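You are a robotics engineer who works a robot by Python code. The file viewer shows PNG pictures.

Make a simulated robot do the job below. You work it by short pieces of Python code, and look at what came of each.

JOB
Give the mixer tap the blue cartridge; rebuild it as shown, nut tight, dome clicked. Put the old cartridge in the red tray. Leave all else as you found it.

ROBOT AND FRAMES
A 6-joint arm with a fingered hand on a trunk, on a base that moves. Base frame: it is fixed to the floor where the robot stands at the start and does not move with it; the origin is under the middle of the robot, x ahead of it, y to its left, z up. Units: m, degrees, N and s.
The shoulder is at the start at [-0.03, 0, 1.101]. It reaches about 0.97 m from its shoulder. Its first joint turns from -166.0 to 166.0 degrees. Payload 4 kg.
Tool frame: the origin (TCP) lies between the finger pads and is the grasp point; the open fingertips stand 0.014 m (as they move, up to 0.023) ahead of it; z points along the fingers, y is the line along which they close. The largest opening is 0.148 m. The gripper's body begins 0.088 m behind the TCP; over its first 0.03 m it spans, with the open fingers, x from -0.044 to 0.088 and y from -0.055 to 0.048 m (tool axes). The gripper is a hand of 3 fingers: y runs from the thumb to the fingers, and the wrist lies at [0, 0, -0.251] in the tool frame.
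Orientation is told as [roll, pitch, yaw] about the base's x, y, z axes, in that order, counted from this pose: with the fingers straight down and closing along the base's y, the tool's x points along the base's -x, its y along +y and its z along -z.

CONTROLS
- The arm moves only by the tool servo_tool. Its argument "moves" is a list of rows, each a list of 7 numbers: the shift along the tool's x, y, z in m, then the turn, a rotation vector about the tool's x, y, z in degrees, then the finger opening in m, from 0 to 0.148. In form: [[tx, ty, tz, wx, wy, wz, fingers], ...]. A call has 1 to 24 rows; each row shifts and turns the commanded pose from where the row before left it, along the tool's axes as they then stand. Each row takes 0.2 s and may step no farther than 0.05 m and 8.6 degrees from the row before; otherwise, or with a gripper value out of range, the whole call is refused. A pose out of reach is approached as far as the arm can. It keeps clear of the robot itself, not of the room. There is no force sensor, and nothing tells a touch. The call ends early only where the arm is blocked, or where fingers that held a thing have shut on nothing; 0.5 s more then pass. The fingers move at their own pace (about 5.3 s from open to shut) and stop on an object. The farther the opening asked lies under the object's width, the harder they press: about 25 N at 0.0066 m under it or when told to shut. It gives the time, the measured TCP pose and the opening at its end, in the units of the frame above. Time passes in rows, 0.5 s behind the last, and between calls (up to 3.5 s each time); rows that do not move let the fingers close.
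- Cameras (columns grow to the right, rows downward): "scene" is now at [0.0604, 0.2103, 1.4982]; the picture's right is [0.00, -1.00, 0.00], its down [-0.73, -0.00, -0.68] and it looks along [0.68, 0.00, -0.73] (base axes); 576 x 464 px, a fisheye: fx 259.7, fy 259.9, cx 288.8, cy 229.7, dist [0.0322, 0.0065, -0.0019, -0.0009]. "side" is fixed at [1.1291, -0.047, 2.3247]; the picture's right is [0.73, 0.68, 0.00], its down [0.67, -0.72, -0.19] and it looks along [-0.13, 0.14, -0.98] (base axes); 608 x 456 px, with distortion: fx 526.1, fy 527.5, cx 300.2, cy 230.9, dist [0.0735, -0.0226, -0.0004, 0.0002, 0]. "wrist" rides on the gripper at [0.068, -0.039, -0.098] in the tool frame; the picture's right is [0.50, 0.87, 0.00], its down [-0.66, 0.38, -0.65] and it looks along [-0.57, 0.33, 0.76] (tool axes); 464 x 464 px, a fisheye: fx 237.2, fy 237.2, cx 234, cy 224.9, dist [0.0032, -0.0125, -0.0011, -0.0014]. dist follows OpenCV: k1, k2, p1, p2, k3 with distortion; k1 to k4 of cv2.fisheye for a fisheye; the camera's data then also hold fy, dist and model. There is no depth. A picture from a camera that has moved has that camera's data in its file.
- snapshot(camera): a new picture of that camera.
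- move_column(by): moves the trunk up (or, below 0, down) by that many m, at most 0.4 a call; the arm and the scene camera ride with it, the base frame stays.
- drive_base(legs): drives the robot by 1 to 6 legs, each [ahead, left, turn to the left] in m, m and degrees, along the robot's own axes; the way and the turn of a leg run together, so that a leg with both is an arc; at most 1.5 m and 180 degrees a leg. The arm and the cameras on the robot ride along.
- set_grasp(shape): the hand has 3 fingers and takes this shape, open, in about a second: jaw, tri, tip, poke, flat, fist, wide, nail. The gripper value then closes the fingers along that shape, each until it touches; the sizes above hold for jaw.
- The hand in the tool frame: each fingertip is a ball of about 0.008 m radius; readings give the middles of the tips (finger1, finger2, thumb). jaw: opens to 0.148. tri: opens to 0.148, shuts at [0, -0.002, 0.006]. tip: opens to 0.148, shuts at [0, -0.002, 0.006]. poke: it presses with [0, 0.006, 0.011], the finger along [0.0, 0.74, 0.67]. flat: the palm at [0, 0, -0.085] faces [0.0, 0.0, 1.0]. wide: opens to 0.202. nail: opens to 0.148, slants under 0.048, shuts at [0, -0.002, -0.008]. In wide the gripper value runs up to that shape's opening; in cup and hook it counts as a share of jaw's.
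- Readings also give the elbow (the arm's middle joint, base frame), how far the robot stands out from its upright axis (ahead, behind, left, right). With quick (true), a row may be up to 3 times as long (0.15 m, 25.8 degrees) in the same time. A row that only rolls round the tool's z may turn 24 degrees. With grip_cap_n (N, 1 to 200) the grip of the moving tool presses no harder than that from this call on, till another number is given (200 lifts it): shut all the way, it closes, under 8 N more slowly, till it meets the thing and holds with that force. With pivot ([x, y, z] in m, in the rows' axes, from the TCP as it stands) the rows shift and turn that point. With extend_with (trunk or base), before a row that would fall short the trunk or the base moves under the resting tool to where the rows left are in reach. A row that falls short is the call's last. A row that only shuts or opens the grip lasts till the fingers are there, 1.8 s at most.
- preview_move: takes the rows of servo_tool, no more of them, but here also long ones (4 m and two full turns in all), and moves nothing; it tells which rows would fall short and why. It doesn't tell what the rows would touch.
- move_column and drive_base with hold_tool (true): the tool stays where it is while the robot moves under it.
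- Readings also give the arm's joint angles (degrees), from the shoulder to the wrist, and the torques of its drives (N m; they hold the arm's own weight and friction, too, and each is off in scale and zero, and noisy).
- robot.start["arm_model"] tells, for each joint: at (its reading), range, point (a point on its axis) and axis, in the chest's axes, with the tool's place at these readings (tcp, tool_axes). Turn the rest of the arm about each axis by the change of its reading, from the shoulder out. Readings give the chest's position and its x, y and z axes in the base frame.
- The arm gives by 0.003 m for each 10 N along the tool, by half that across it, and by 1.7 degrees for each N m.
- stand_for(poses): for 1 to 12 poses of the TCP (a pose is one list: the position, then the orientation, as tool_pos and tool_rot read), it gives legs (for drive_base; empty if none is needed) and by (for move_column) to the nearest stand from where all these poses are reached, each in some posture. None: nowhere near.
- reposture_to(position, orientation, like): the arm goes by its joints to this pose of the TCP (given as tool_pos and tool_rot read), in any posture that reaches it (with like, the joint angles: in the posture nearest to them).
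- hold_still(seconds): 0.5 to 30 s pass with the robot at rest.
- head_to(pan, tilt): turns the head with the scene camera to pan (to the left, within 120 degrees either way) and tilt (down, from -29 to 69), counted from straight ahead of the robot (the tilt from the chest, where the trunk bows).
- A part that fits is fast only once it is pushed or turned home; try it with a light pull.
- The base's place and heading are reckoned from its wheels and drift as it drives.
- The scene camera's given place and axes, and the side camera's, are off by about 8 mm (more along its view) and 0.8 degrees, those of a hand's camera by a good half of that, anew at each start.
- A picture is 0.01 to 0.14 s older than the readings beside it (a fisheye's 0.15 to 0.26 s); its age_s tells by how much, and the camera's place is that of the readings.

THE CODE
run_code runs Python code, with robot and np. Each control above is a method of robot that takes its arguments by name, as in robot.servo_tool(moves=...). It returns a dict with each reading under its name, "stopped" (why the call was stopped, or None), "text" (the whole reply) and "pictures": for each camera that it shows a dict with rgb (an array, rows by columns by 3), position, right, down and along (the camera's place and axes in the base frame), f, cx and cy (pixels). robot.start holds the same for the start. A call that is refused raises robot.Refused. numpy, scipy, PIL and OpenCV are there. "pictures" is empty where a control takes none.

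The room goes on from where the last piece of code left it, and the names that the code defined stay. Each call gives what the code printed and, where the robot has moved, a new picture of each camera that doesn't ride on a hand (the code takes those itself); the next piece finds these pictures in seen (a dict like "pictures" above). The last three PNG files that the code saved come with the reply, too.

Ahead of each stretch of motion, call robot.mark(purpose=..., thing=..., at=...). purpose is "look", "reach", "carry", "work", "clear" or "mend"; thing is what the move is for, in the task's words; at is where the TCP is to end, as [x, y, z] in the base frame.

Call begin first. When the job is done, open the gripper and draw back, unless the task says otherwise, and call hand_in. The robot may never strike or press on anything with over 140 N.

Request:
begin()

```text
The code runs in /workdir/runs/start0.
time_s: 0.0
tool_pos: [0.3455, -0.0163, 1.1151]
tool_rot: [0.0, 0.0, 0.0]
opening: 0.1483
shape: jaw
fingertips: [[0.0711, 0.041, 0.0061], [-0.0716, 0.041, 0.0062], [0.0003, -0.0825, 0.0062]]
joint angles: [2.8, -7.6, 0.0, 113.2, 0.5, 65.7, -93.0]
joint torques: [0.08, -9.33, -0.34, -6.81, -0.07, -0.09, 0.04]
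elbow: [0.0153, -0.0001, 1.4777]
trunk travel left (down, up): [-0.253, 0.064]
robot x, y, heading: [-0.0019, 0.0014, -0.0]
stands out: [0.428, 0.291, 0.334, 0.26]
chest position: [-0.0603, -0.001, 1.1062]
chest axes: [[0.9883, 0.0, -0.1522], [0.0, 1.0, 0.0], [0.1522, 0.0, 0.9883]]
head pan, tilt: [0.2, 47.0]
at 0 s; pictures: scene, side
```

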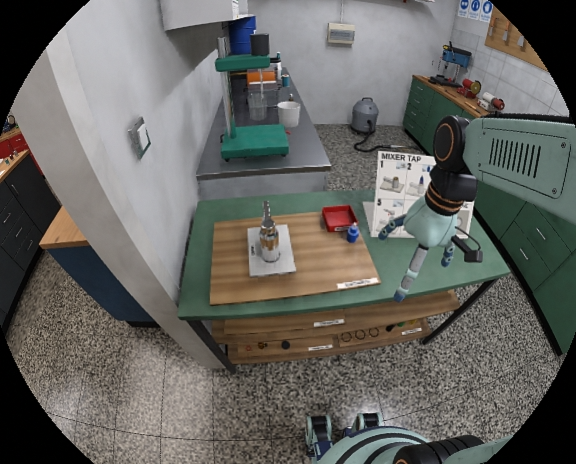

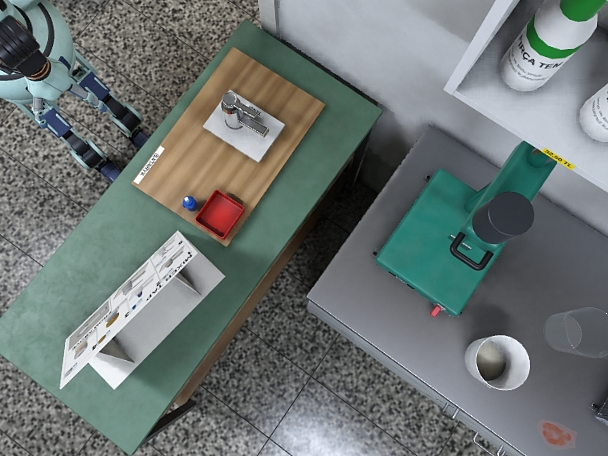

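```python
import cv2, os, json
from PIL import Image
print(robot.start.keys())
print({k:v for k,v in robot.start.items() if k not in('pictures','text')})
P=robot.start['pictures']
for k,p in P.items():
    print(k,{a:b for a,b in p.items() if a!='rgb'})
def crop(p,box,s,name):
    im=Image.fromarray(p['rgb'] if isinstance(p,dict) else p).crop(box)
    im=im.resize((int(im.width*s),int(im.height*s)),Image.BICUBIC); im.save(name)
crop(P['scene'],(200,130,500,320),4,'a.png')
crop(P['side'],(120,30,340,260),4,'b.png')
w=robot.snapshot(camera='wrist')
print(w['text'])
crop(w['pictures']['wrist'],(0,0,464,464),2,'c.png')
```

```text
dict_keys(['stopped', 'text', 'time_s', 'tool_pos', 'tool_rot', 'opening', 'shape', 'fingertips', 'joint angles', 'joint torques', 'elbow', 'trunk travel left (down, up)', 'robot x, y, heading', 'stands out', 'chest position', 'chest axes', 'head pan, tilt', 'pictures', 'arm_model'])
{'stopped': None, 'time_s': 0.0, 'tool_pos': [0.3455, -0.0163, 1.1151], 'tool_rot': [0.0, 0.0, 0.0], 'opening': 0.1483, 'shape': 'jaw', 'fingertips': [[0.0711, 0.041, 0.0061], [-0.0716, 0.041, 0.0062], [0.0003, -0.0825, 0.0062]], 'joint angles': [2.8, -7.6, 0.0, 113.2, 0.5, 65.7, -93.0], 'joint torques': [0.08, -9.33, -0.34, -6.81, -0.07, -0.09, 0.04], 'elbow': [0.0153, -0.0001, 1.4777], 'trunk travel left (down, up)': [-0.253, 0.064], 'robot x, y, heading': [-0.0019, 0.0014, -0.0], 'stands out': [0.428, 0.291, 0.334, 0.26], 'chest position': [-0.0603, -0.001, 1.1062], 'chest axes': [[0.9883, 0.0, -0.1522], [0.0, 1.0, 0.0], [0.1522, 0.0, 0.9883]], 'head pan, tilt': [0.2, 47.0], 'arm_model': {'at': [2.8, -7.65, 0.0, 113.24, 0.47, 65.65, -92.96], 'range': [[-164.0, 164.0], [-84.0, 118.0], [0.0, 0.0], [2.0, 147.0], [-164.0, 164.0], [-115.0, 115.0], [-172.0, 172.0]], 'point':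 [[0.03, 0.0, -0.1675], [0.03, 0.0, 0.0], [0.0151, 0.0007, 0.1113], [0.0179, 0.0006, 0.3761], [0.1345, -0.0051, 0.383], [0.3606, -0.0162, 0.3198], [0.3712, -0.0162, 0.2506]], 'axis': [[0.0, 0.0, -1.0], [0.0489, 0.9988, 0.0], [0.0, 0.0, 0.0], [0.0489, 0.9988, 0.0], [0.962, -0.0471, -0.2689], [0.051, 0.9987, 0.0079], [0.1523, 0.0, -0.9883]], 'slides': [False, False, False, False, False, False, False], 'tcp': [0.3988, -0.0162, 0.0721], 'tool_axes': [[-0.9883, 0.0, -0.1523], [0.0, 1.0, 0.0], [0.1523, 0.0, -0.9883]]}}
scene {'position': array([0.0604, 0.2103, 1.4982]), 'right': array([ 0.0037, -1.    ,  0.    ]), 'down': array([-0.7318, -0.0027, -0.6815]), 'along': array([ 0.6815,  0.0025, -0.7318]), 'f': 259.7, 'cx': 288.8, 'cy': 229.7, 'fy': 259.9, 'dist': array([ 0.0322,  0.0065, -0.0019, -0.0009]), 'model': 'fisheye', 'age_s': 0.219}
wrist {'position': array([ 0.2766, -0.0545,  1.2133]), 'right': array([-0.5009,  0.8655, -0.001 ]), 'down': array([0.6549, 0.3797, 0.6534]), 'along': array([ 0.5659,  0.3267, -0.757 ]), 'f': 237.2, 'cx': 234.0, 'cy': 224.9, 'fy': 237.2, 'dist': array([ 0.0032, -0.0125, -0.0011, -0.0014]), 'model': 'fisheye', 'age_s': 0.184}
side {'position': array([ 1.1291, -0.047 ,  2.3247]), 'right': array([0.73  , 0.6834, 0.    ]), 'down': array([ 0.6713, -0.7171, -0.1874]), 'along': array([-0.128 ,  0.1368, -0.9823]), 'f': 526.1, 'cx': 300.2, 'cy': 230.9, 'fy': 527.5, 'dist': array([ 0.0735, -0.0226, -0.0004,  0.0002,  0.    ]), 'model': 'radial', 'age_s': 0.127}
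taken
at 0 s; pictures: a.png, b.png, c.png
```

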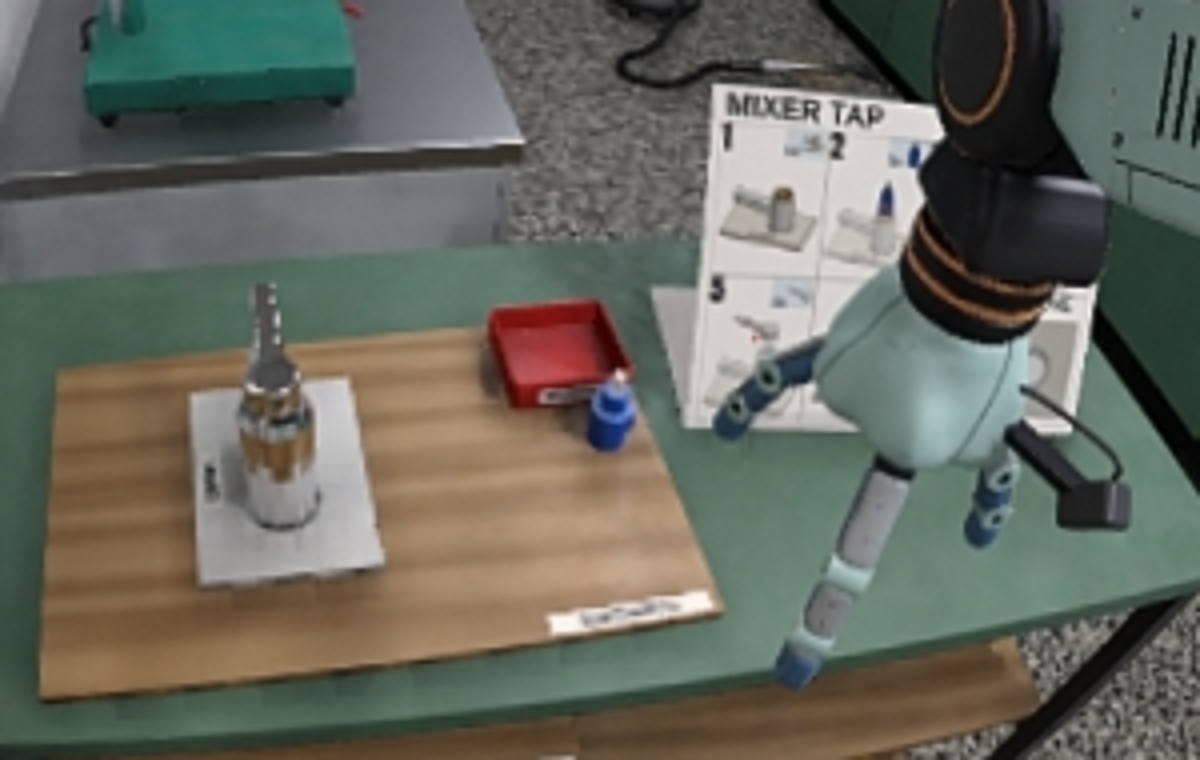

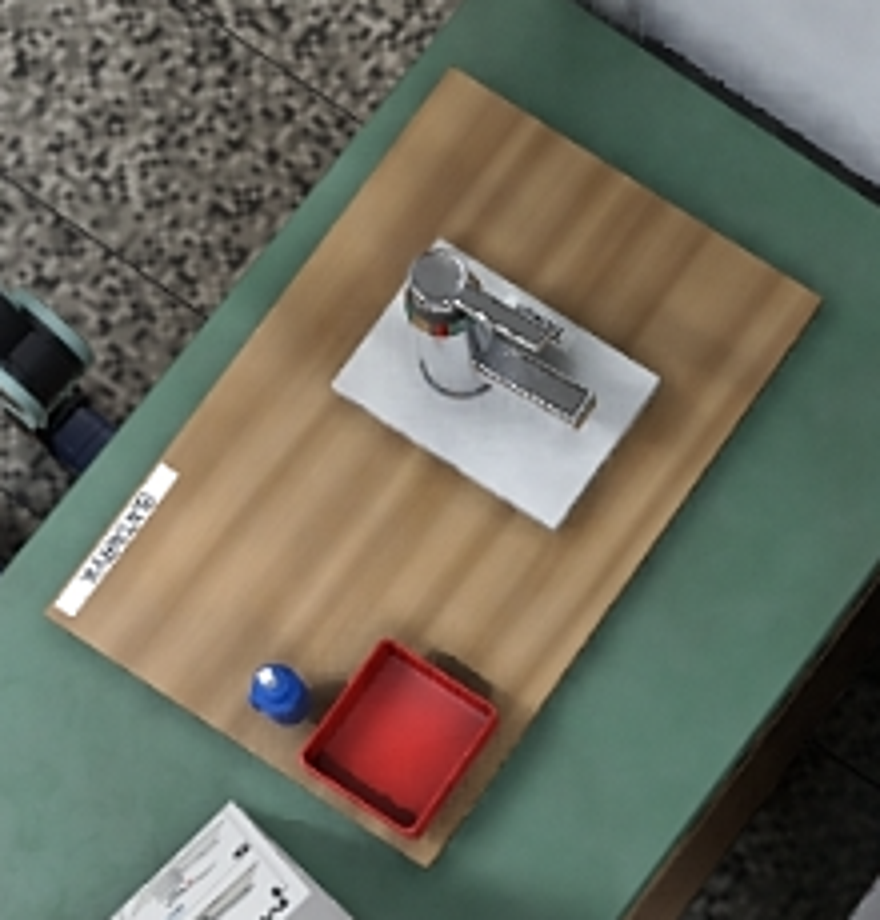

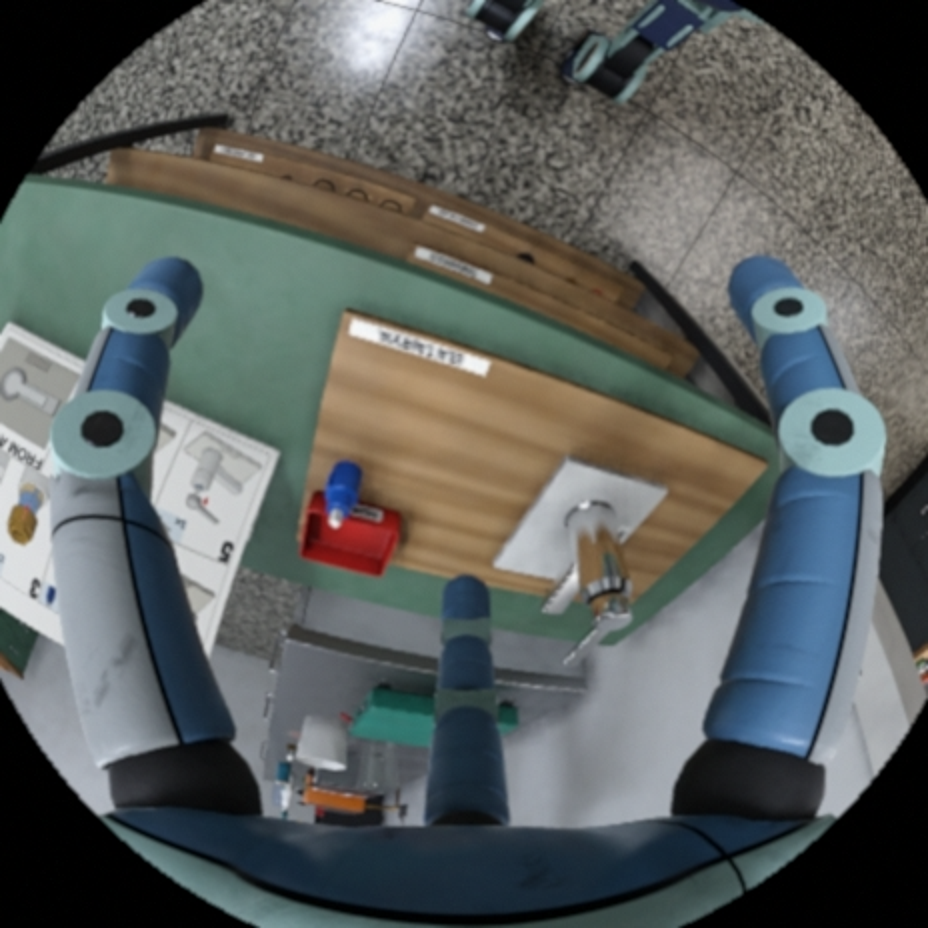

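```python
from scipy.spatial.transform import Rotation as Rot, Slerp
def K_(p): return np.array([[p['f'],0,p['cx']],[0,p.get('fy',p['f']),p['cy']],[0,0,1.]])
def Rc(p): return np.array([p['right'],p['down'],p['along']]).T
def ray(p,uv):
    uv=np.array(uv,float).reshape(-1,2)
    if p['model']=='fisheye':
        x=(uv[:,0]-p['cx'])/p['f']; y=(uv[:,1]-p['cy'])/p['fy']; td=np.hypot(x,y)+1e-12
        k=p['dist']; t=td.copy()
        for _ in range(20):
            t-= (t*(1+k[0]*t**2+k[1]*t**4+k[2]*t**6+k[3]*t**8)-td)/(1+3*k[0]*t**2+5*k[1]*t**4+7*k[2]*t**6+9*k[3]*t**8)
        d=np.stack([x/td*np.sin(t),y/td*np.sin(t),np.cos(t)],1)
    else:
        n=cv2.undistortPoints(uv.reshape(-1,1,2),K_(p),np.array(p['dist'])).reshape(-1,2)
        d=np.c_[n,np.ones(len(n))]
    d=d@Rc(p).T; d/=np.linalg.norm(d,axis=1)[:,None]
    return d.squeeze()
def proj(p,X):
    X=np.array(X,float).reshape(-1,3); c=(X-p['position'])@Rc(p)
    if p['model']=='fisheye':
        r=np.hypot(c[:,0],c[:,1])+1e-12; t=np.arctan2(r,c[:,2]); k=p['dist']
        td=t*(1+k[0]*t**2+k[1]*t**4+k[2]*t**6+k[3]*t**8)
        return np.stack([p['cx']+p['f']*td*c[:,0]/r,p['cy']+p['fy']*td*c[:,1]/r],1).squeeze()
    return cv2.projectPoints(c.reshape(-1,1,3),np.zeros(3),np.zeros(3),K_(p),np.array(p['dist']))[0].reshape(-1,2).squeeze()
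def onz(p,uv,z):
    d=np.atleast_2d(ray(p,uv)); return (p['position']+d*((z-p['position'][2])/d[:,2])[:,None]).squeeze()
def tri(obs):
    A=np.zeros((3,3));b=np.zeros(3)
    for p,uv in obs:
        d=ray(p,uv);M=np.eye(3)-np.outer(d,d);A+=M;b+=M@p['position']
    X=np.linalg.solve(A,b)
    return X,[round(float(np.linalg.norm(np.cross(X-p['position'],ray(p,uv)))),4) for p,uv in obs]
np.set_printoptions(precision=4,suppress=True)
S0,D0,W0=P['scene'],P['side'],w['pictures']['wrist']
a=lambda x,y:(200+x/4-.5,130+y/4-.5); b=lambda x,y:(120+x/4-.5,30+y/4-.5); c=lambda x,y:(x/2-.5,y/2-.5)
pts={'board nr':(a(723,610),b(46,612),c(346,311)),'board nl':(a(40,698),b(452,68),c(767,464)),'board fl':(a(57,370),b(822,297),None),
'plate nr':(a(383,563),b(332,384),c(569,459)),'plate nl':(a(199,583),b(441,238),c(667,490)),'plate fr':(a(349,378),b(555,529),c(495,566)),'plate fl':(a(189,394),b(660,377),None),
'blue top':(a(620,374),b(265,675),c(335,521)),'lever top':(a(271,375),b(437,273),None),'lever tip':(a(264,285),b(549,343),c(567,661)),
'tray fl':(a(489,309),b(498,713),c(385,574)),'tray fr':(a(598,299),b(414,838),c(303,557))}
for k,v in pts.items():
    print(k,*tri([(p,u) for p,u in zip((S0,D0,W0),v) if u is not None]))
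print('card tl',tri([(S0,a(714,85)),(D0,(197,251))]))
print('card bl',tri([(S0,a(686,427)),(D0,(178,231)),(W0,c(279,451))]))
print(onz(D0,(66,339),0.79),onz(D0,(60,389),1.0))
crop(D0,(40,220,240,400),5,'a.png')
```

```text
board nr [ 0.4725 -0.0704  0.8254] [0.0067, 0.0017, 0.007]
board nl [0.3896 0.4401 0.833 ] [0.003, 0.0031, 0.0034]
board fl [0.7227 0.4946 0.8287] [0.0024, 0.0024]
plate nr [0.5058 0.1947 0.8453] [0.0044, 0.0034, 0.0055]
plate nl [0.485  0.3315 0.8455] [0.0031, 0.0025, 0.0037]
plate fr [0.7024 0.2254 0.8463] [0.0078, 0.0037, 0.0075]
plate fl [0.6804 0.362  0.8411] [0.002, 0.002]
blue top [0.6484 0.0017 0.9074] [0.0065, 0.0024, 0.0062]
lever top [0.5632 0.2732 0.9847] [0.0013, 0.0013]
lever tip [0.6532 0.2868 0.9937] [0.0057, 0.0031, 0.0046]
tray fl [0.7724 0.098  0.864 ] [0.0076, 0.0041, 0.009]
tray fr [ 0.7926 -0.0077  0.8644] [0.0099, 0.0036, 0.0097]
card tl (array([ 0.8181, -0.0828,  1.0781]), [0.0057, 0.0057])
card bl (array([ 0.672 , -0.0799,  0.8196]), [0.0096, 0.0023, 0.0085])
[ 0.659  -0.5097  0.79  ] [ 0.8002 -0.5329  1.    ]
at 0 s; pictures: a.png
```

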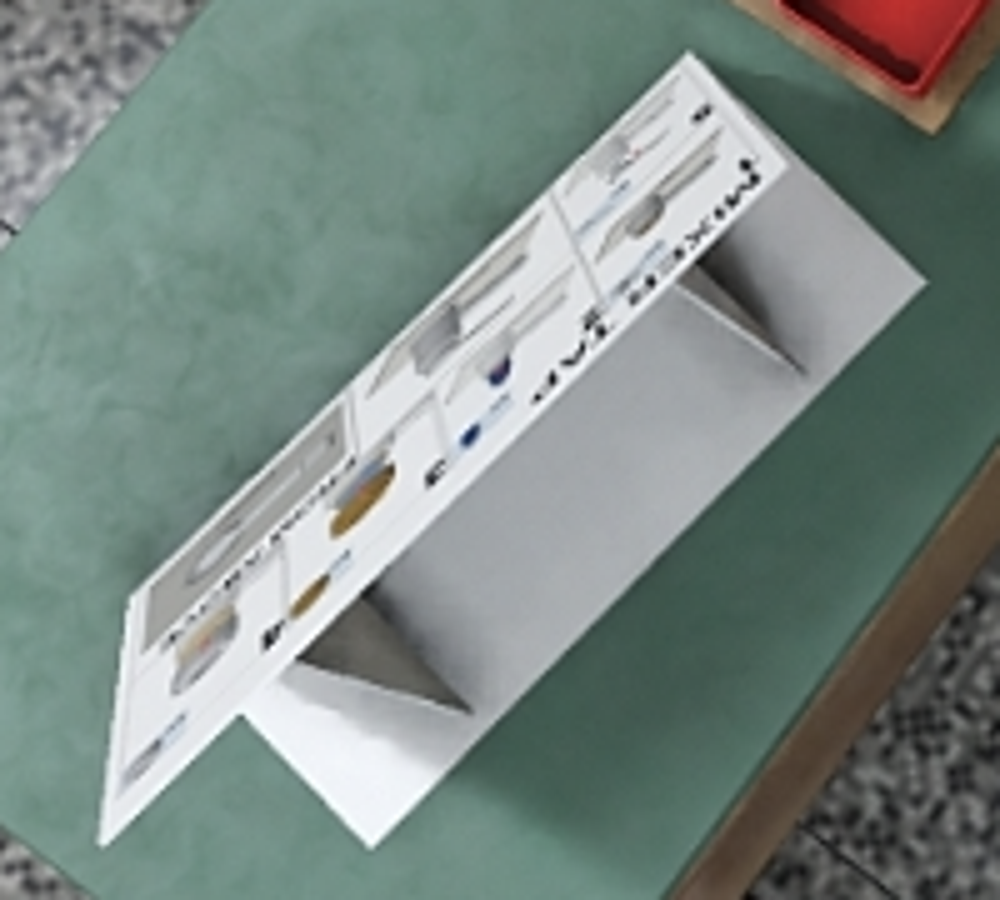

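```python
R0=np.diag([-1.,1,-1])
def RR(rpy): return Rot.from_euler('xyz',rpy,degrees=True).as_matrix()@R0
def rpy(R): return Rot.from_matrix(R@R0.T).as_euler('xyz',degrees=True)
print('table edge',onz(D0,(246,19),0.815),onz(D0,(0,320),0.815),onz(S0,(178,314),0.815),onz(S0,(400,298),0.815))
print('feet',onz(D0,(146,140),0.05),onz(D0,(113,178),0.05))
print('wall',onz(S0,(222,370),0.0),onz(S0,(190,215),0.815),onz(D0,(380,105),0.815),onz(D0,(260,28),0.815))
for poses in ([[0.56,0.27,1.05,0,0,0],[0.56,0.27,0.9,0,0,0],[0.65,0,0.87,0,0,0],[0.73,0.04,0.87,0,0,0],[0.73,0.04,0.95,0,0,0],[0.5,0.1,0.84,0,0,0]],
 [[0.56,0.27,1.05,0,0,0],[0.56,0.27,0.9,0,0,0],[0.65,0,0.87,0,0,0]]):
    print(robot.stand_for(poses=poses)['text'])
crop(D0,(0,0,200,200),4,'a.png')
crop(S0,(0,0,576,464),2,'b.png')
```

```text
table edge [0.3496 0.538  0.815 ] [ 0.4965 -0.5885  0.815 ] [0.3548 0.5392 0.815 ] [ 0.4109 -0.1306  0.815 ]
feet [0.04   0.0981 0.05  ] [ 0.0622 -0.1247  0.05  ]
wall [0.3709 0.5892 0.    ] [0.7751 0.6064 0.815 ] [0.8439 0.6129 0.815 ] [0.4022 0.5462 0.815 ]
legs: [[0.15, 0.0, 0.0]]
by: 0.0
legs: [[0.15, 0.0, 0.0]]
by: 0.0
at 0 s; pictures: scene, side, a.png, b.png
```

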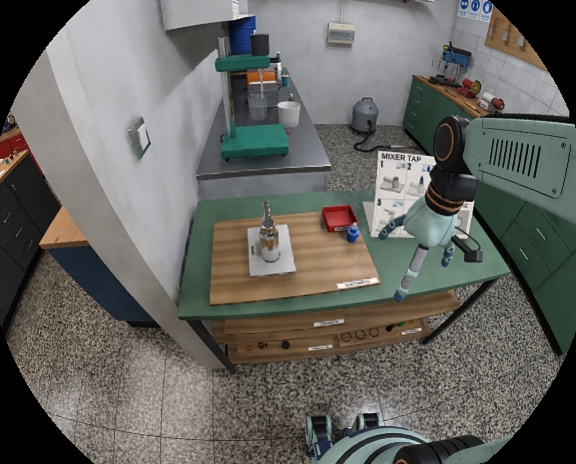

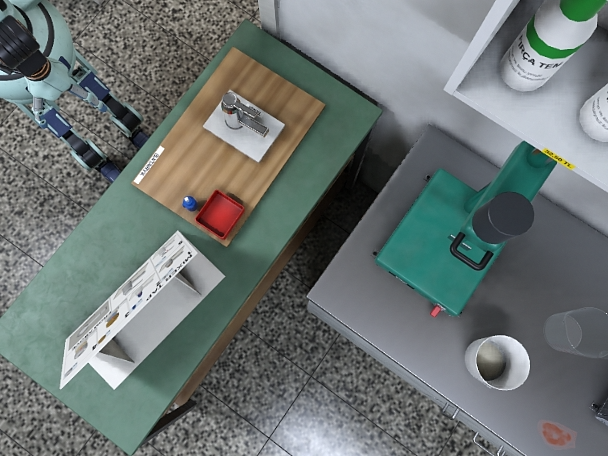

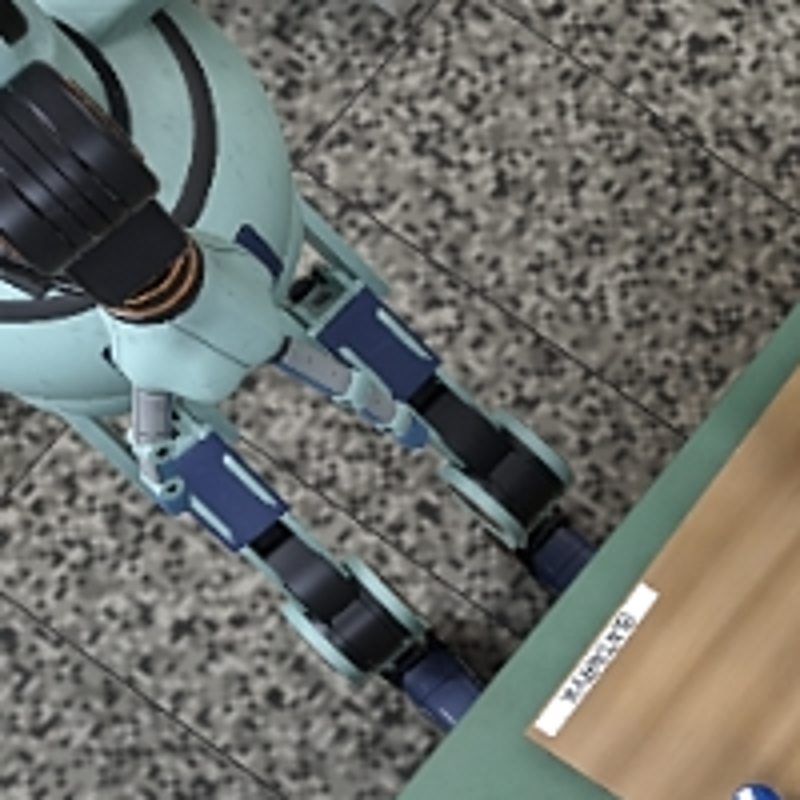

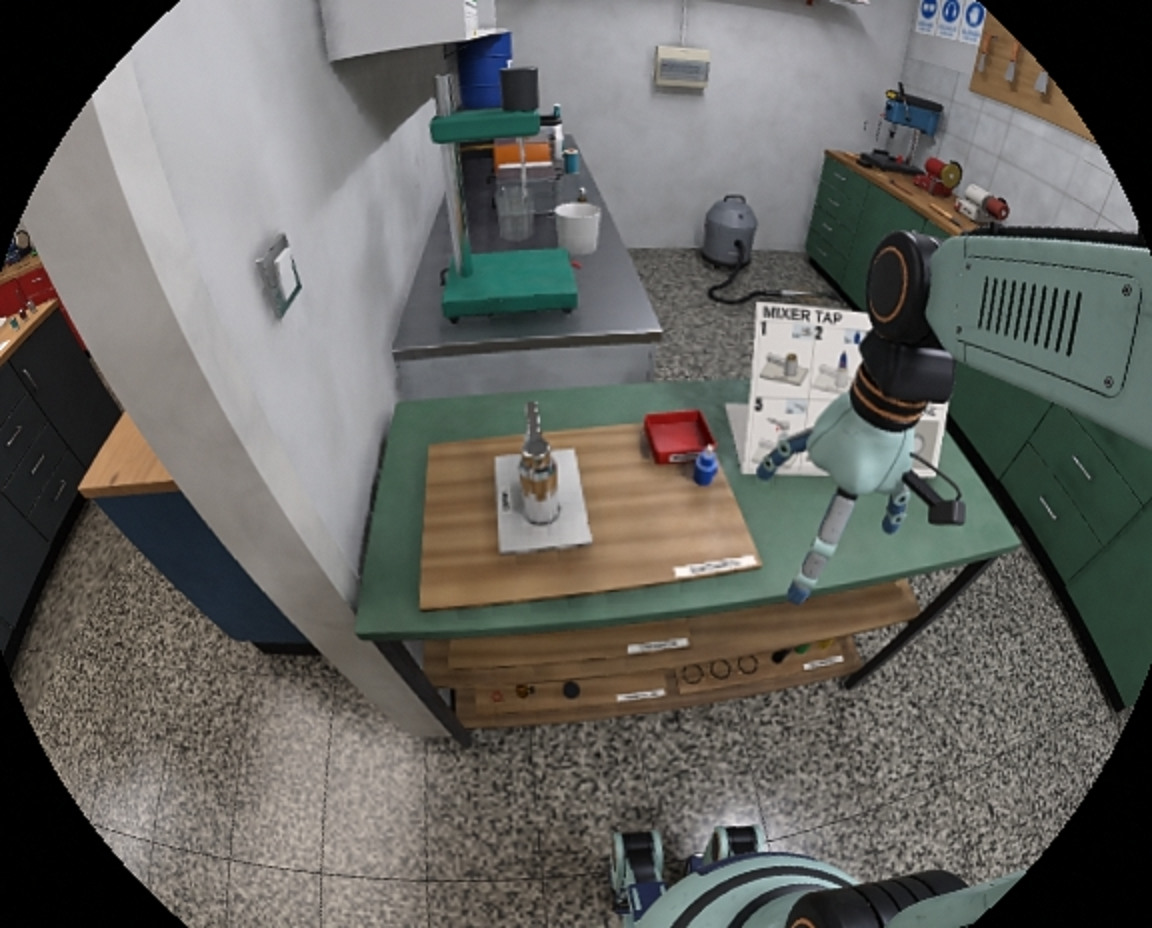

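```python
print('knee',tri([(S0,(318,417)),(D0,(135,126))]),tri([(S0,(369,414)),(D0,(98,162))]))
cur={'p':np.array(robot.start['tool_pos']),'R':RR(robot.start['tool_rot']),'g':0.148}
last=robot.start
def sync(r):
    global last
    last=r; cur['p']=np.array(r['tool_pos']); cur['R']=RR(r['tool_rot'])
def rows_from(poses,p0=None,Rs=None):
    p=cur['p'].copy() if p0 is None else p0; R=cur['R'].copy() if Rs is None else Rs; rows=[]
    for (q,Q,g) in poses:
        rows.append([*map(float,R.T@(q-p)),*map(float,Rot.from_matrix(R.T@Q).as_rotvec(degrees=True)),float(g)]); p,R=np.array(q),Q
    return rows
def line(p0,Ra,p1,Rb,g,step=0.04,ang=7.5,n=None,ease=False):
    p0=np.array(p0,float);p1=np.array(p1,float)
    rv=Rot.from_matrix(Ra.T@Rb).as_rotvec()
    if n is None: n=int(max(1,np.ceil(np.linalg.norm(p1-p0)/step),np.ceil(np.degrees(np.linalg.norm(rv))/ang)))
    ts=np.arange(1,n+1)/n
    return [(p0+(p1-p0)*t,Ra@Rot.from_rotvec(rv*t).as_matrix(),g) for t in ts]
def show(r):
    print({k:r.get(k) for k in ('stopped','time_s','tool_pos','tool_rot','opening','fingertips','joint angles','joint torques')})
CAM=np.array([0.068,-0.039,-0.098])
Rl=Rot.from_euler('y',-32,degrees=True).as_matrix()@RR([0,0,-30])
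pl=np.array([0.50,-0.29,1.085])-Rl@CAM
print(pl,rpy(Rl))
print(robot.preview_move(moves=rows_from(line(cur['p'],cur['R'],pl-[0.15,0,0],Rl,0.148)))['text'])
AM=robot.start['arm_model']
def fk(q,r=None,jac=False):
    r=r or last
    T=np.eye(4); ax=[];pt=[]
    for i in range(7):
        a_=np.array(AM['axis'][i]);p_=np.array(AM['point'][i])
        ax.append(T[:3,:3]@a_);pt.append(T[:3,:3]@p_+T[:3,3])
        Ri=Rot.from_rotvec(a_*np.radians(q[i]-AM['at'][i])).as_matrix()
        Ti=np.eye(4);Ti[:3,:3]=Ri;Ti[:3,3]=p_-Ri@p_;T=T@Ti
    C=np.array(r['chest axes']).T;c0=np.array(r['chest position'])
    p=T[:3,:3]@AM['tcp']+T[:3,3];R=T[:3,:3]@np.array(AM['tool_axes']).T
    if jac:
        return np.array([np.r_[C@np.cross(a_,p-p_),C@a_] for a_,p_ in zip(ax,pt)]).T
    return C@p+c0,C@R
print(fk(last['joint angles']))
from scipy.optimize import least_squares
def ik(p,R,r=None,q0=None):
    q0=np.array(q0 if q0 is not None else last['joint angles'],float); idx=[0,1,3,4,5,6]
    def f(x):
        q=q0.copy();q[idx]=x;pp,Q=fk(q,r);return np.r_[pp-p,0.3*Rot.from_matrix(Q@R.T).as_rotvec()]
    s=least_squares(f,q0[idx]);q=q0.copy();q[idx]=s.x;return q.round(1),round(np.linalg.norm(s.fun),4)
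for dx,dy in((0.15,0),(0.15,0.06),(0.17,0.08)):
    rr=dict(last);rr['chest position']=np.array(last['chest position'])+[dx,dy,0]
    print(dx,dy)
    for p in ([0.56,0.27,1.06],[0.56,0.27,0.9],[0.65,0,0.87],[0.73,0.04,0.87],[0.73,0.04,1.0],[0.5,0.1,0.84]): print(p,*ik(np.array(p),RR([0,0,0]),rr))
```

```text
knee (array([0.106 , 0.0914, 0.3391]), [0.001, 0.001]) (array([ 0.1046, -0.1155,  0.3366]), [0.0062, 0.0062])
[ 0.6184 -0.2902  1.0434] [ 17.3506 -27.3177 -34.247 ]
every row is in reach
fingertips at the last pose, as now bent (base frame): [[0.437, -0.219, 1.018], [0.541, -0.29, 1.083], [0.437, -0.361, 1.018]]
(array([ 0.3449, -0.0171,  1.1167]), array([[-0.9999, -0.0005, -0.0009],
       [-0.0005,  1.    ,  0.0005],
       [ 0.0009,  0.0005, -0.9999]]))
0.15 0
[0.56, 0.27, 1.06] [-33.9  17.1   0.   91.3  -5.4  64.4 -54.1] 0.0
[0.56, 0.27, 0.9] [-32.3  29.4   0.  100.4  -6.9  43.  -52.9] 0.0
[0.65, 0, 0.87] [ -0.1  32.6   0.   97.8  -0.   40.8 -89.9] 0.0
[0.73, 0.04, 0.87] [ -3.9  42.8   0.   76.6  -0.8  51.8 -85.7] 0.0
[0.73, 0.04, 1.0] [ -4.   33.5   0.   71.2  -0.7  66.6 -85.7] 0.0
[0.5, 0.1, 0.84] [-15.   23.7   0.  126.3  -6.1  21.6 -69.5] 0.0
0.15 0.06
[0.56, 0.27, 1.06] [-27.6  12.5   0.   97.7  -4.6  62.1 -60.5] 0.0
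[0.56, 0.27, 0.9] [-26.2  25.7   0.  106.8  -6.   39.8 -59.4] 0.0
[0.65, 0, 0.87] [  6.4  33.    0.   97.    1.5  41.2 -97.5] 0.0
[0.73, 0.04, 0.87] [  1.8  42.7   0.   76.9   0.4  51.6 -92. ] 0.0
[0.73, 0.04, 1.0] [  1.9  33.3   0.   71.5   0.3  66.4 -92. ] 0.0
[0.5, 0.1, 0.84] [ -6.2  22.6   0.  128.3  -2.7  20.3 -81.3] 0.0
0.17 0.08
[0.56, 0.27, 1.06] [-26.5   8.7   0.  103.3  -4.5  60.3 -61.6] 0.0
[0.56, 0.27, 0.9] [-25.1  22.8   0.  112.4  -6.1  37.1 -60.3] 0.0
[0.65, 0, 0.87] [   8.9   31.2    0.   101.     2.1   39.2 -100.5] 0.0
[0.73, 0.04, 0.87] [  3.8  40.1   0.   82.4   0.8  48.8 -94.3] 0.0
[0.73, 0.04, 1.0] [  4.   30.2   0.   77.2   0.7  63.8 -94.2] 0.0
[0.5, 0.1, 0.84] [ -3.4  21.    0.  132.3  -1.7  17.9 -85.1] 0.0
at 0 s; pictures: scene, side
```

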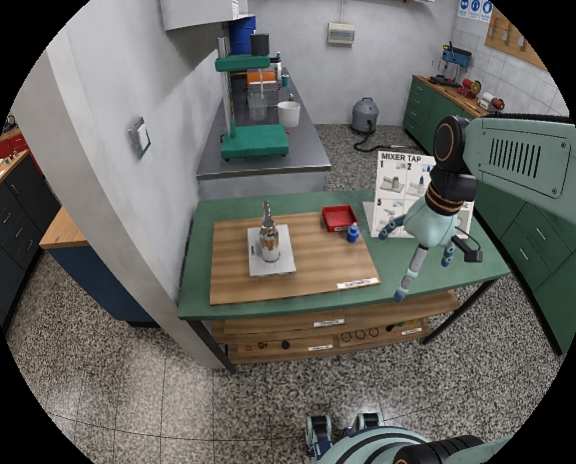

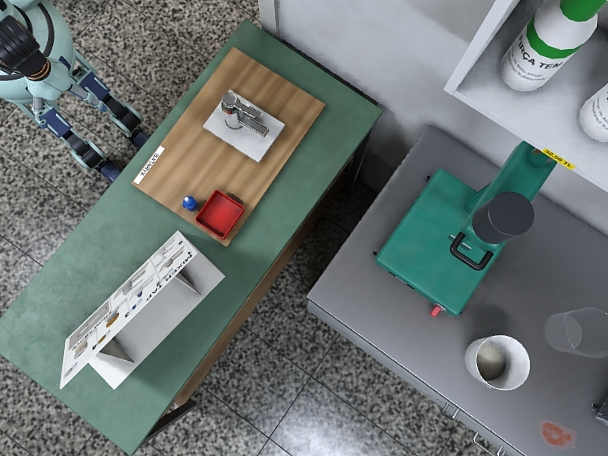

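```python
robot.mark(purpose='reach',thing='mixer tap',at=[0.495,0.054,1.115])
r=robot.drive_base(legs=[[0.15,0.07,0]]); print(r['text']); sync(r)
print(r['pictures'].keys())
```

```text
time_s: 1.7
tool_pos: [0.4939, 0.0501, 1.1173]
tool_rot: [0.1, -0.1, -0.4]
opening: 0.1483
shape: jaw
fingertips: [[0.0711, 0.041, 0.0061], [-0.0716, 0.041, 0.0062], [0.0003, -0.0825, 0.0062]]
joint angles: [2.8, -7.6, 0.0, 113.2, 0.5, 65.7, -93.0]
joint torques: [-0.22, -8.97, -0.37, -6.57, -0.14, 0.0, 0.06]
elbow: [0.1636, 0.0688, 1.4763]
trunk travel left (down, up): [-0.253, 0.064]
robot x, y, heading: [0.1515, 0.0693, -0.2]
stands out: [0.429, 0.291, 0.335, 0.26]
chest position: [0.0885, 0.0691, 1.1061]
chest axes: [[0.9882, -0.0061, -0.1529], [0.0061, 1.0, -0.0003], [0.1529, -0.0006, 0.9882]]
head pan, tilt: [0.2, 47.0]
dict_keys([])
at 2 s; pictures: scene, side
```

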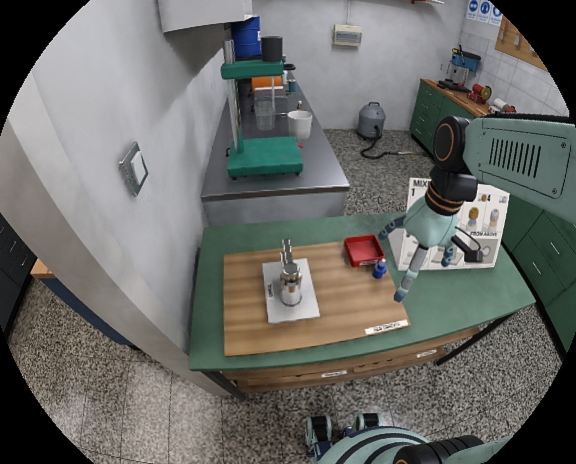

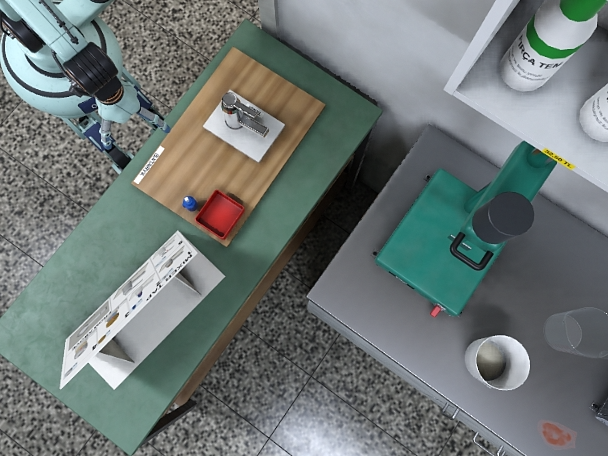

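```python
def snap(cam,n=1):
    ps=[robot.snapshot(camera=cam)['pictures'][cam] for _ in range(n)]
    p=dict(ps[-1]); p['rgb']=np.mean([q['rgb'].astype(float) for q in ps],0).round().astype(np.uint8); return p
S1=snap('scene',4);W1=snap('wrist',4);D1=snap('side',4)
def run(poses,**kw):
    rows=rows_from(poses)
    r=robot.servo_tool(moves=rows,**kw); sync(r); cur['g']=poses[-1][2]
    show(r); print('err mm',((cur['p']-poses[-1][0])*1000).round(1),'deg',Rot.from_matrix(cur['R']@poses[-1][1].T).as_rotvec(degrees=True).round(2))
    return r
pl=np.array([0.615,-0.285,1.043])
ps=line(cur['p'],cur['R'],pl,Rl,0.148)
print(robot.preview_move(moves=rows_from(ps))['text'])
robot.mark(purpose='look',thing='instruction card',at=pl.tolist())
r=run(ps); print(r['pictures'].keys())
W2=snap('wrist',6)
crop(W2['rgb'][::-1,::-1].copy(),(50,140,410,440),4,'a.png')
```

```text
every row is in reach
fingertips at the last pose, as now bent (base frame): [[0.583, -0.214, 1.015], [0.687, -0.284, 1.08], [0.583, -0.356, 1.015]]
{'stopped': None, 'time_s': 4.3, 'tool_pos': [0.6147, -0.2816, 1.0375], 'tool_rot': [17.4, -27.2, -34.0], 'opening': 0.1483, 'fingertips': [[0.0711, 0.041, 0.0061], [-0.0716, 0.041, 0.0062], [0.0003, -0.0825, 0.0062]], 'joint angles': [46.0, 20.5, 0.0, 98.5, 46.7, 40.6, -137.5], 'joint torques': [1.46, -17.07, -0.12, -6.58, 0.4, -0.25, -0.01]}
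err mm [-0.3  3.4 -5.5] deg [0.1  0.07 0.27]
dict_keys([])
at 4 s; pictures: scene, side, a.png
```

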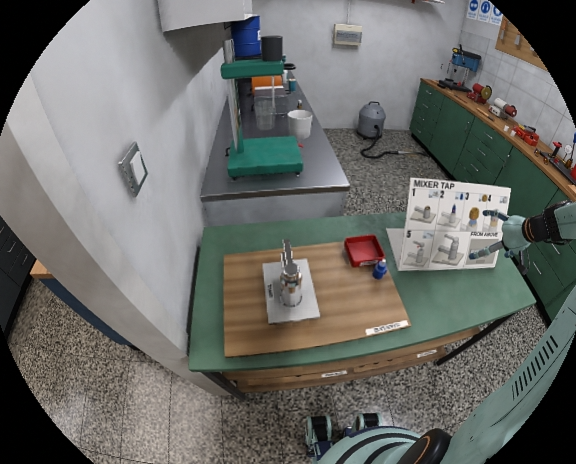

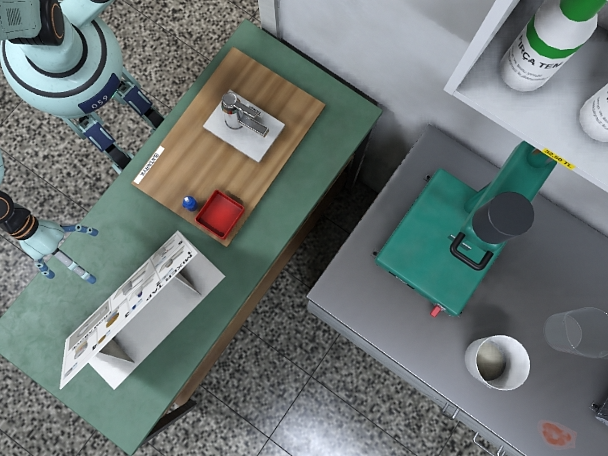

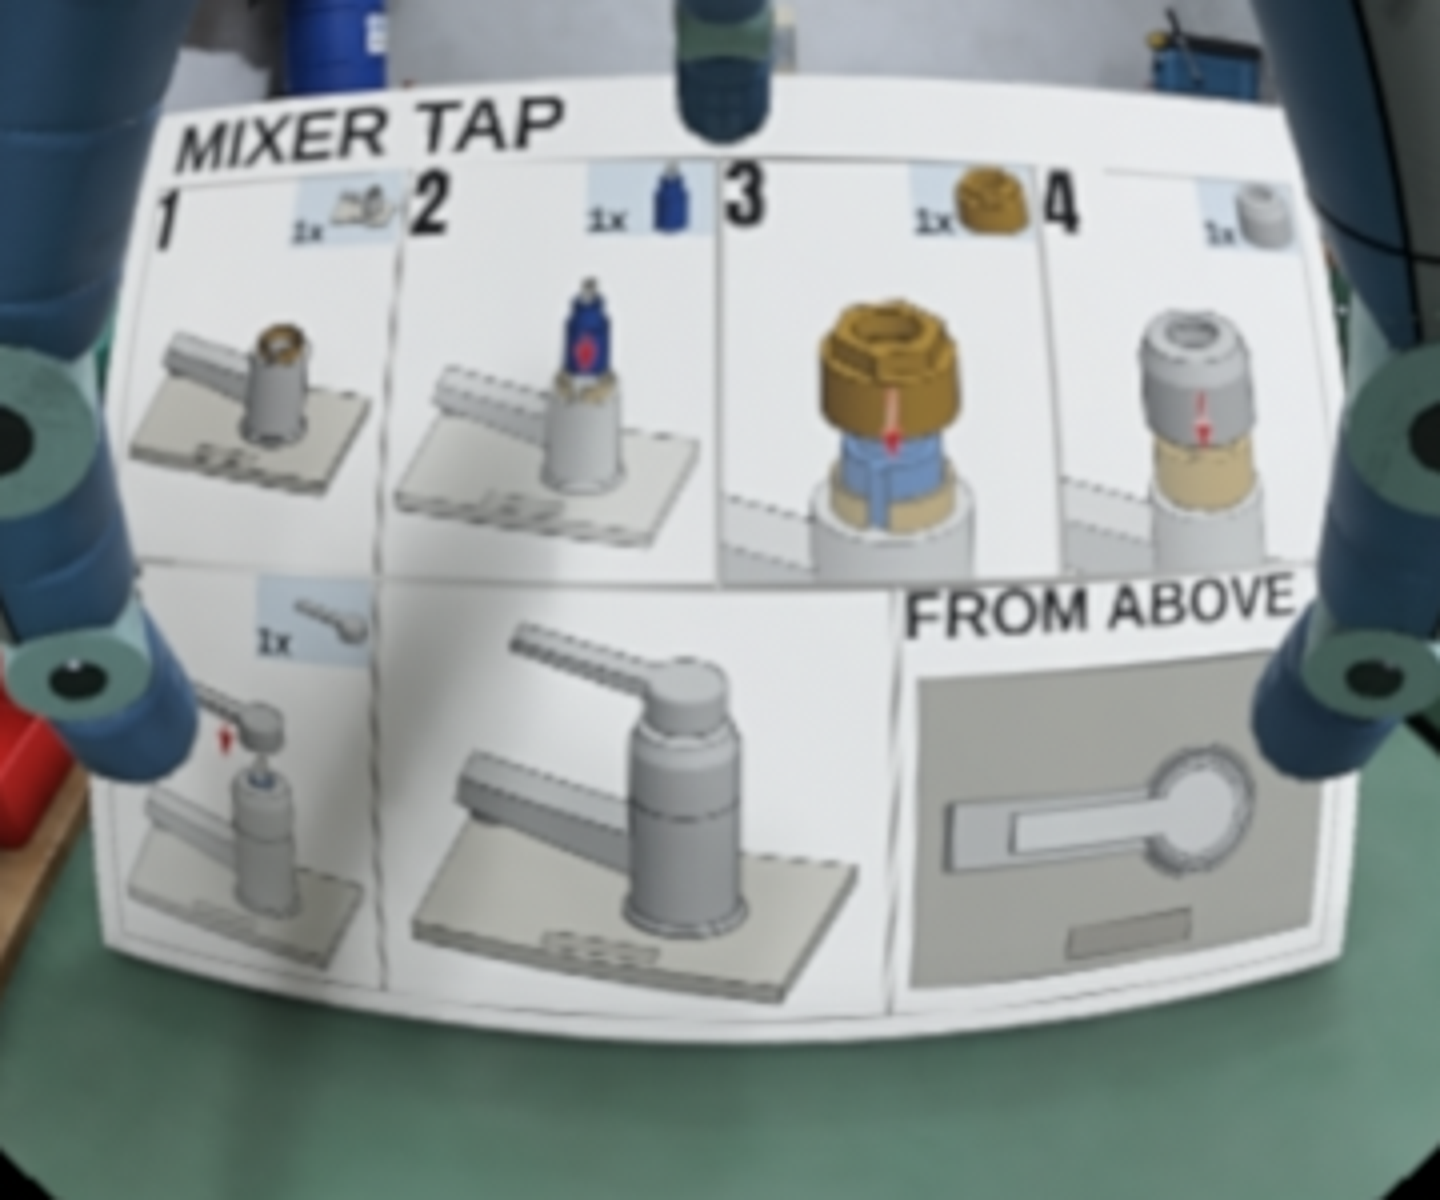

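```python
def view(p,center,size,px=900,up=(0,0,1),name=None,sharp=0):
    # virtual pinhole looking at center; size = width in m at that distance
    z=np.array(center,float)-p['position'];d=np.linalg.norm(z);z/=d
    x=np.cross(z,up);x/=np.linalg.norm(x);y=np.cross(z,x)
    f=px*d/size;u,v=np.meshgrid(np.arange(px),np.arange(px))
    X=p['position']+z+((u-px/2)/f)[...,None]*x+((v-px/2)/f)[...,None]*y
    uv=proj(p,X.reshape(-1,3)).reshape(px,px,2).astype(np.float32)
    src=p['rgb']
    if sharp: src=np.clip(src.astype(float)*(1+sharp)-sharp*cv2.GaussianBlur(src.astype(float),(0,0),1.0),0,255).astype(np.uint8)
    im=cv2.remap(src,uv[...,0],uv[...,1],cv2.INTER_CUBIC)
    q=dict(rgb=im,position=p['position'].copy(),right=x,down=y,along=z,f=f,fy=f,cx=px/2,cy=px/2,dist=np.zeros(5),model='radial')
    if name: Image.fromarray(im).save(name)
    return q
im=W2['rgb'][::-1,::-1].astype(float); im=np.clip(im*2.5-1.5*cv2.GaussianBlur(im,(0,0),1.0),0,255).astype(np.uint8)
crop(im,(75,175,235,290),8,'a.png');crop(im,(225,175,385,290),8,'b.png')
S2=snap('scene',6)
view(S2,[0.6,0.15,0.88],0.45,1100,name='c.png',sharp=0.5)
print(r['text'])
```

```text
time_s: 4.3
tool_pos: [0.6147, -0.2816, 1.0375]
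tool_rot: [17.4, -27.2, -34.0]
opening: 0.1483
shape: jaw
fingertips: [[0.0711, 0.041, 0.0061], [-0.0716, 0.041, 0.0062], [0.0003, -0.0825, 0.0062]]
joint angles: [46.0, 20.5, 0.0, 98.5, 46.7, 40.6, -137.5]
joint torques: [1.46, -17.07, -0.12, -6.58, 0.4, -0.25, -0.01]
elbow: [0.2814, -0.0511, 1.415]
joints allow a turn about the tool's z of: [310.0, -30.0]
trunk travel left (down, up): [-0.253, 0.064]
robot x, y, heading: [0.1519, 0.0695, -0.2]
stands out: [0.551, 0.292, 0.335, 0.432]
chest position: [0.0881, 0.0693, 1.1061]
chest axes: [[0.9884, -0.006, -0.1521], [0.0061, 1.0, -0.0003], [0.1521, -0.0006, 0.9884]]
head pan, tilt: [0.2, 47.0]
at 4 s; pictures: a.png, b.png, c.png
```

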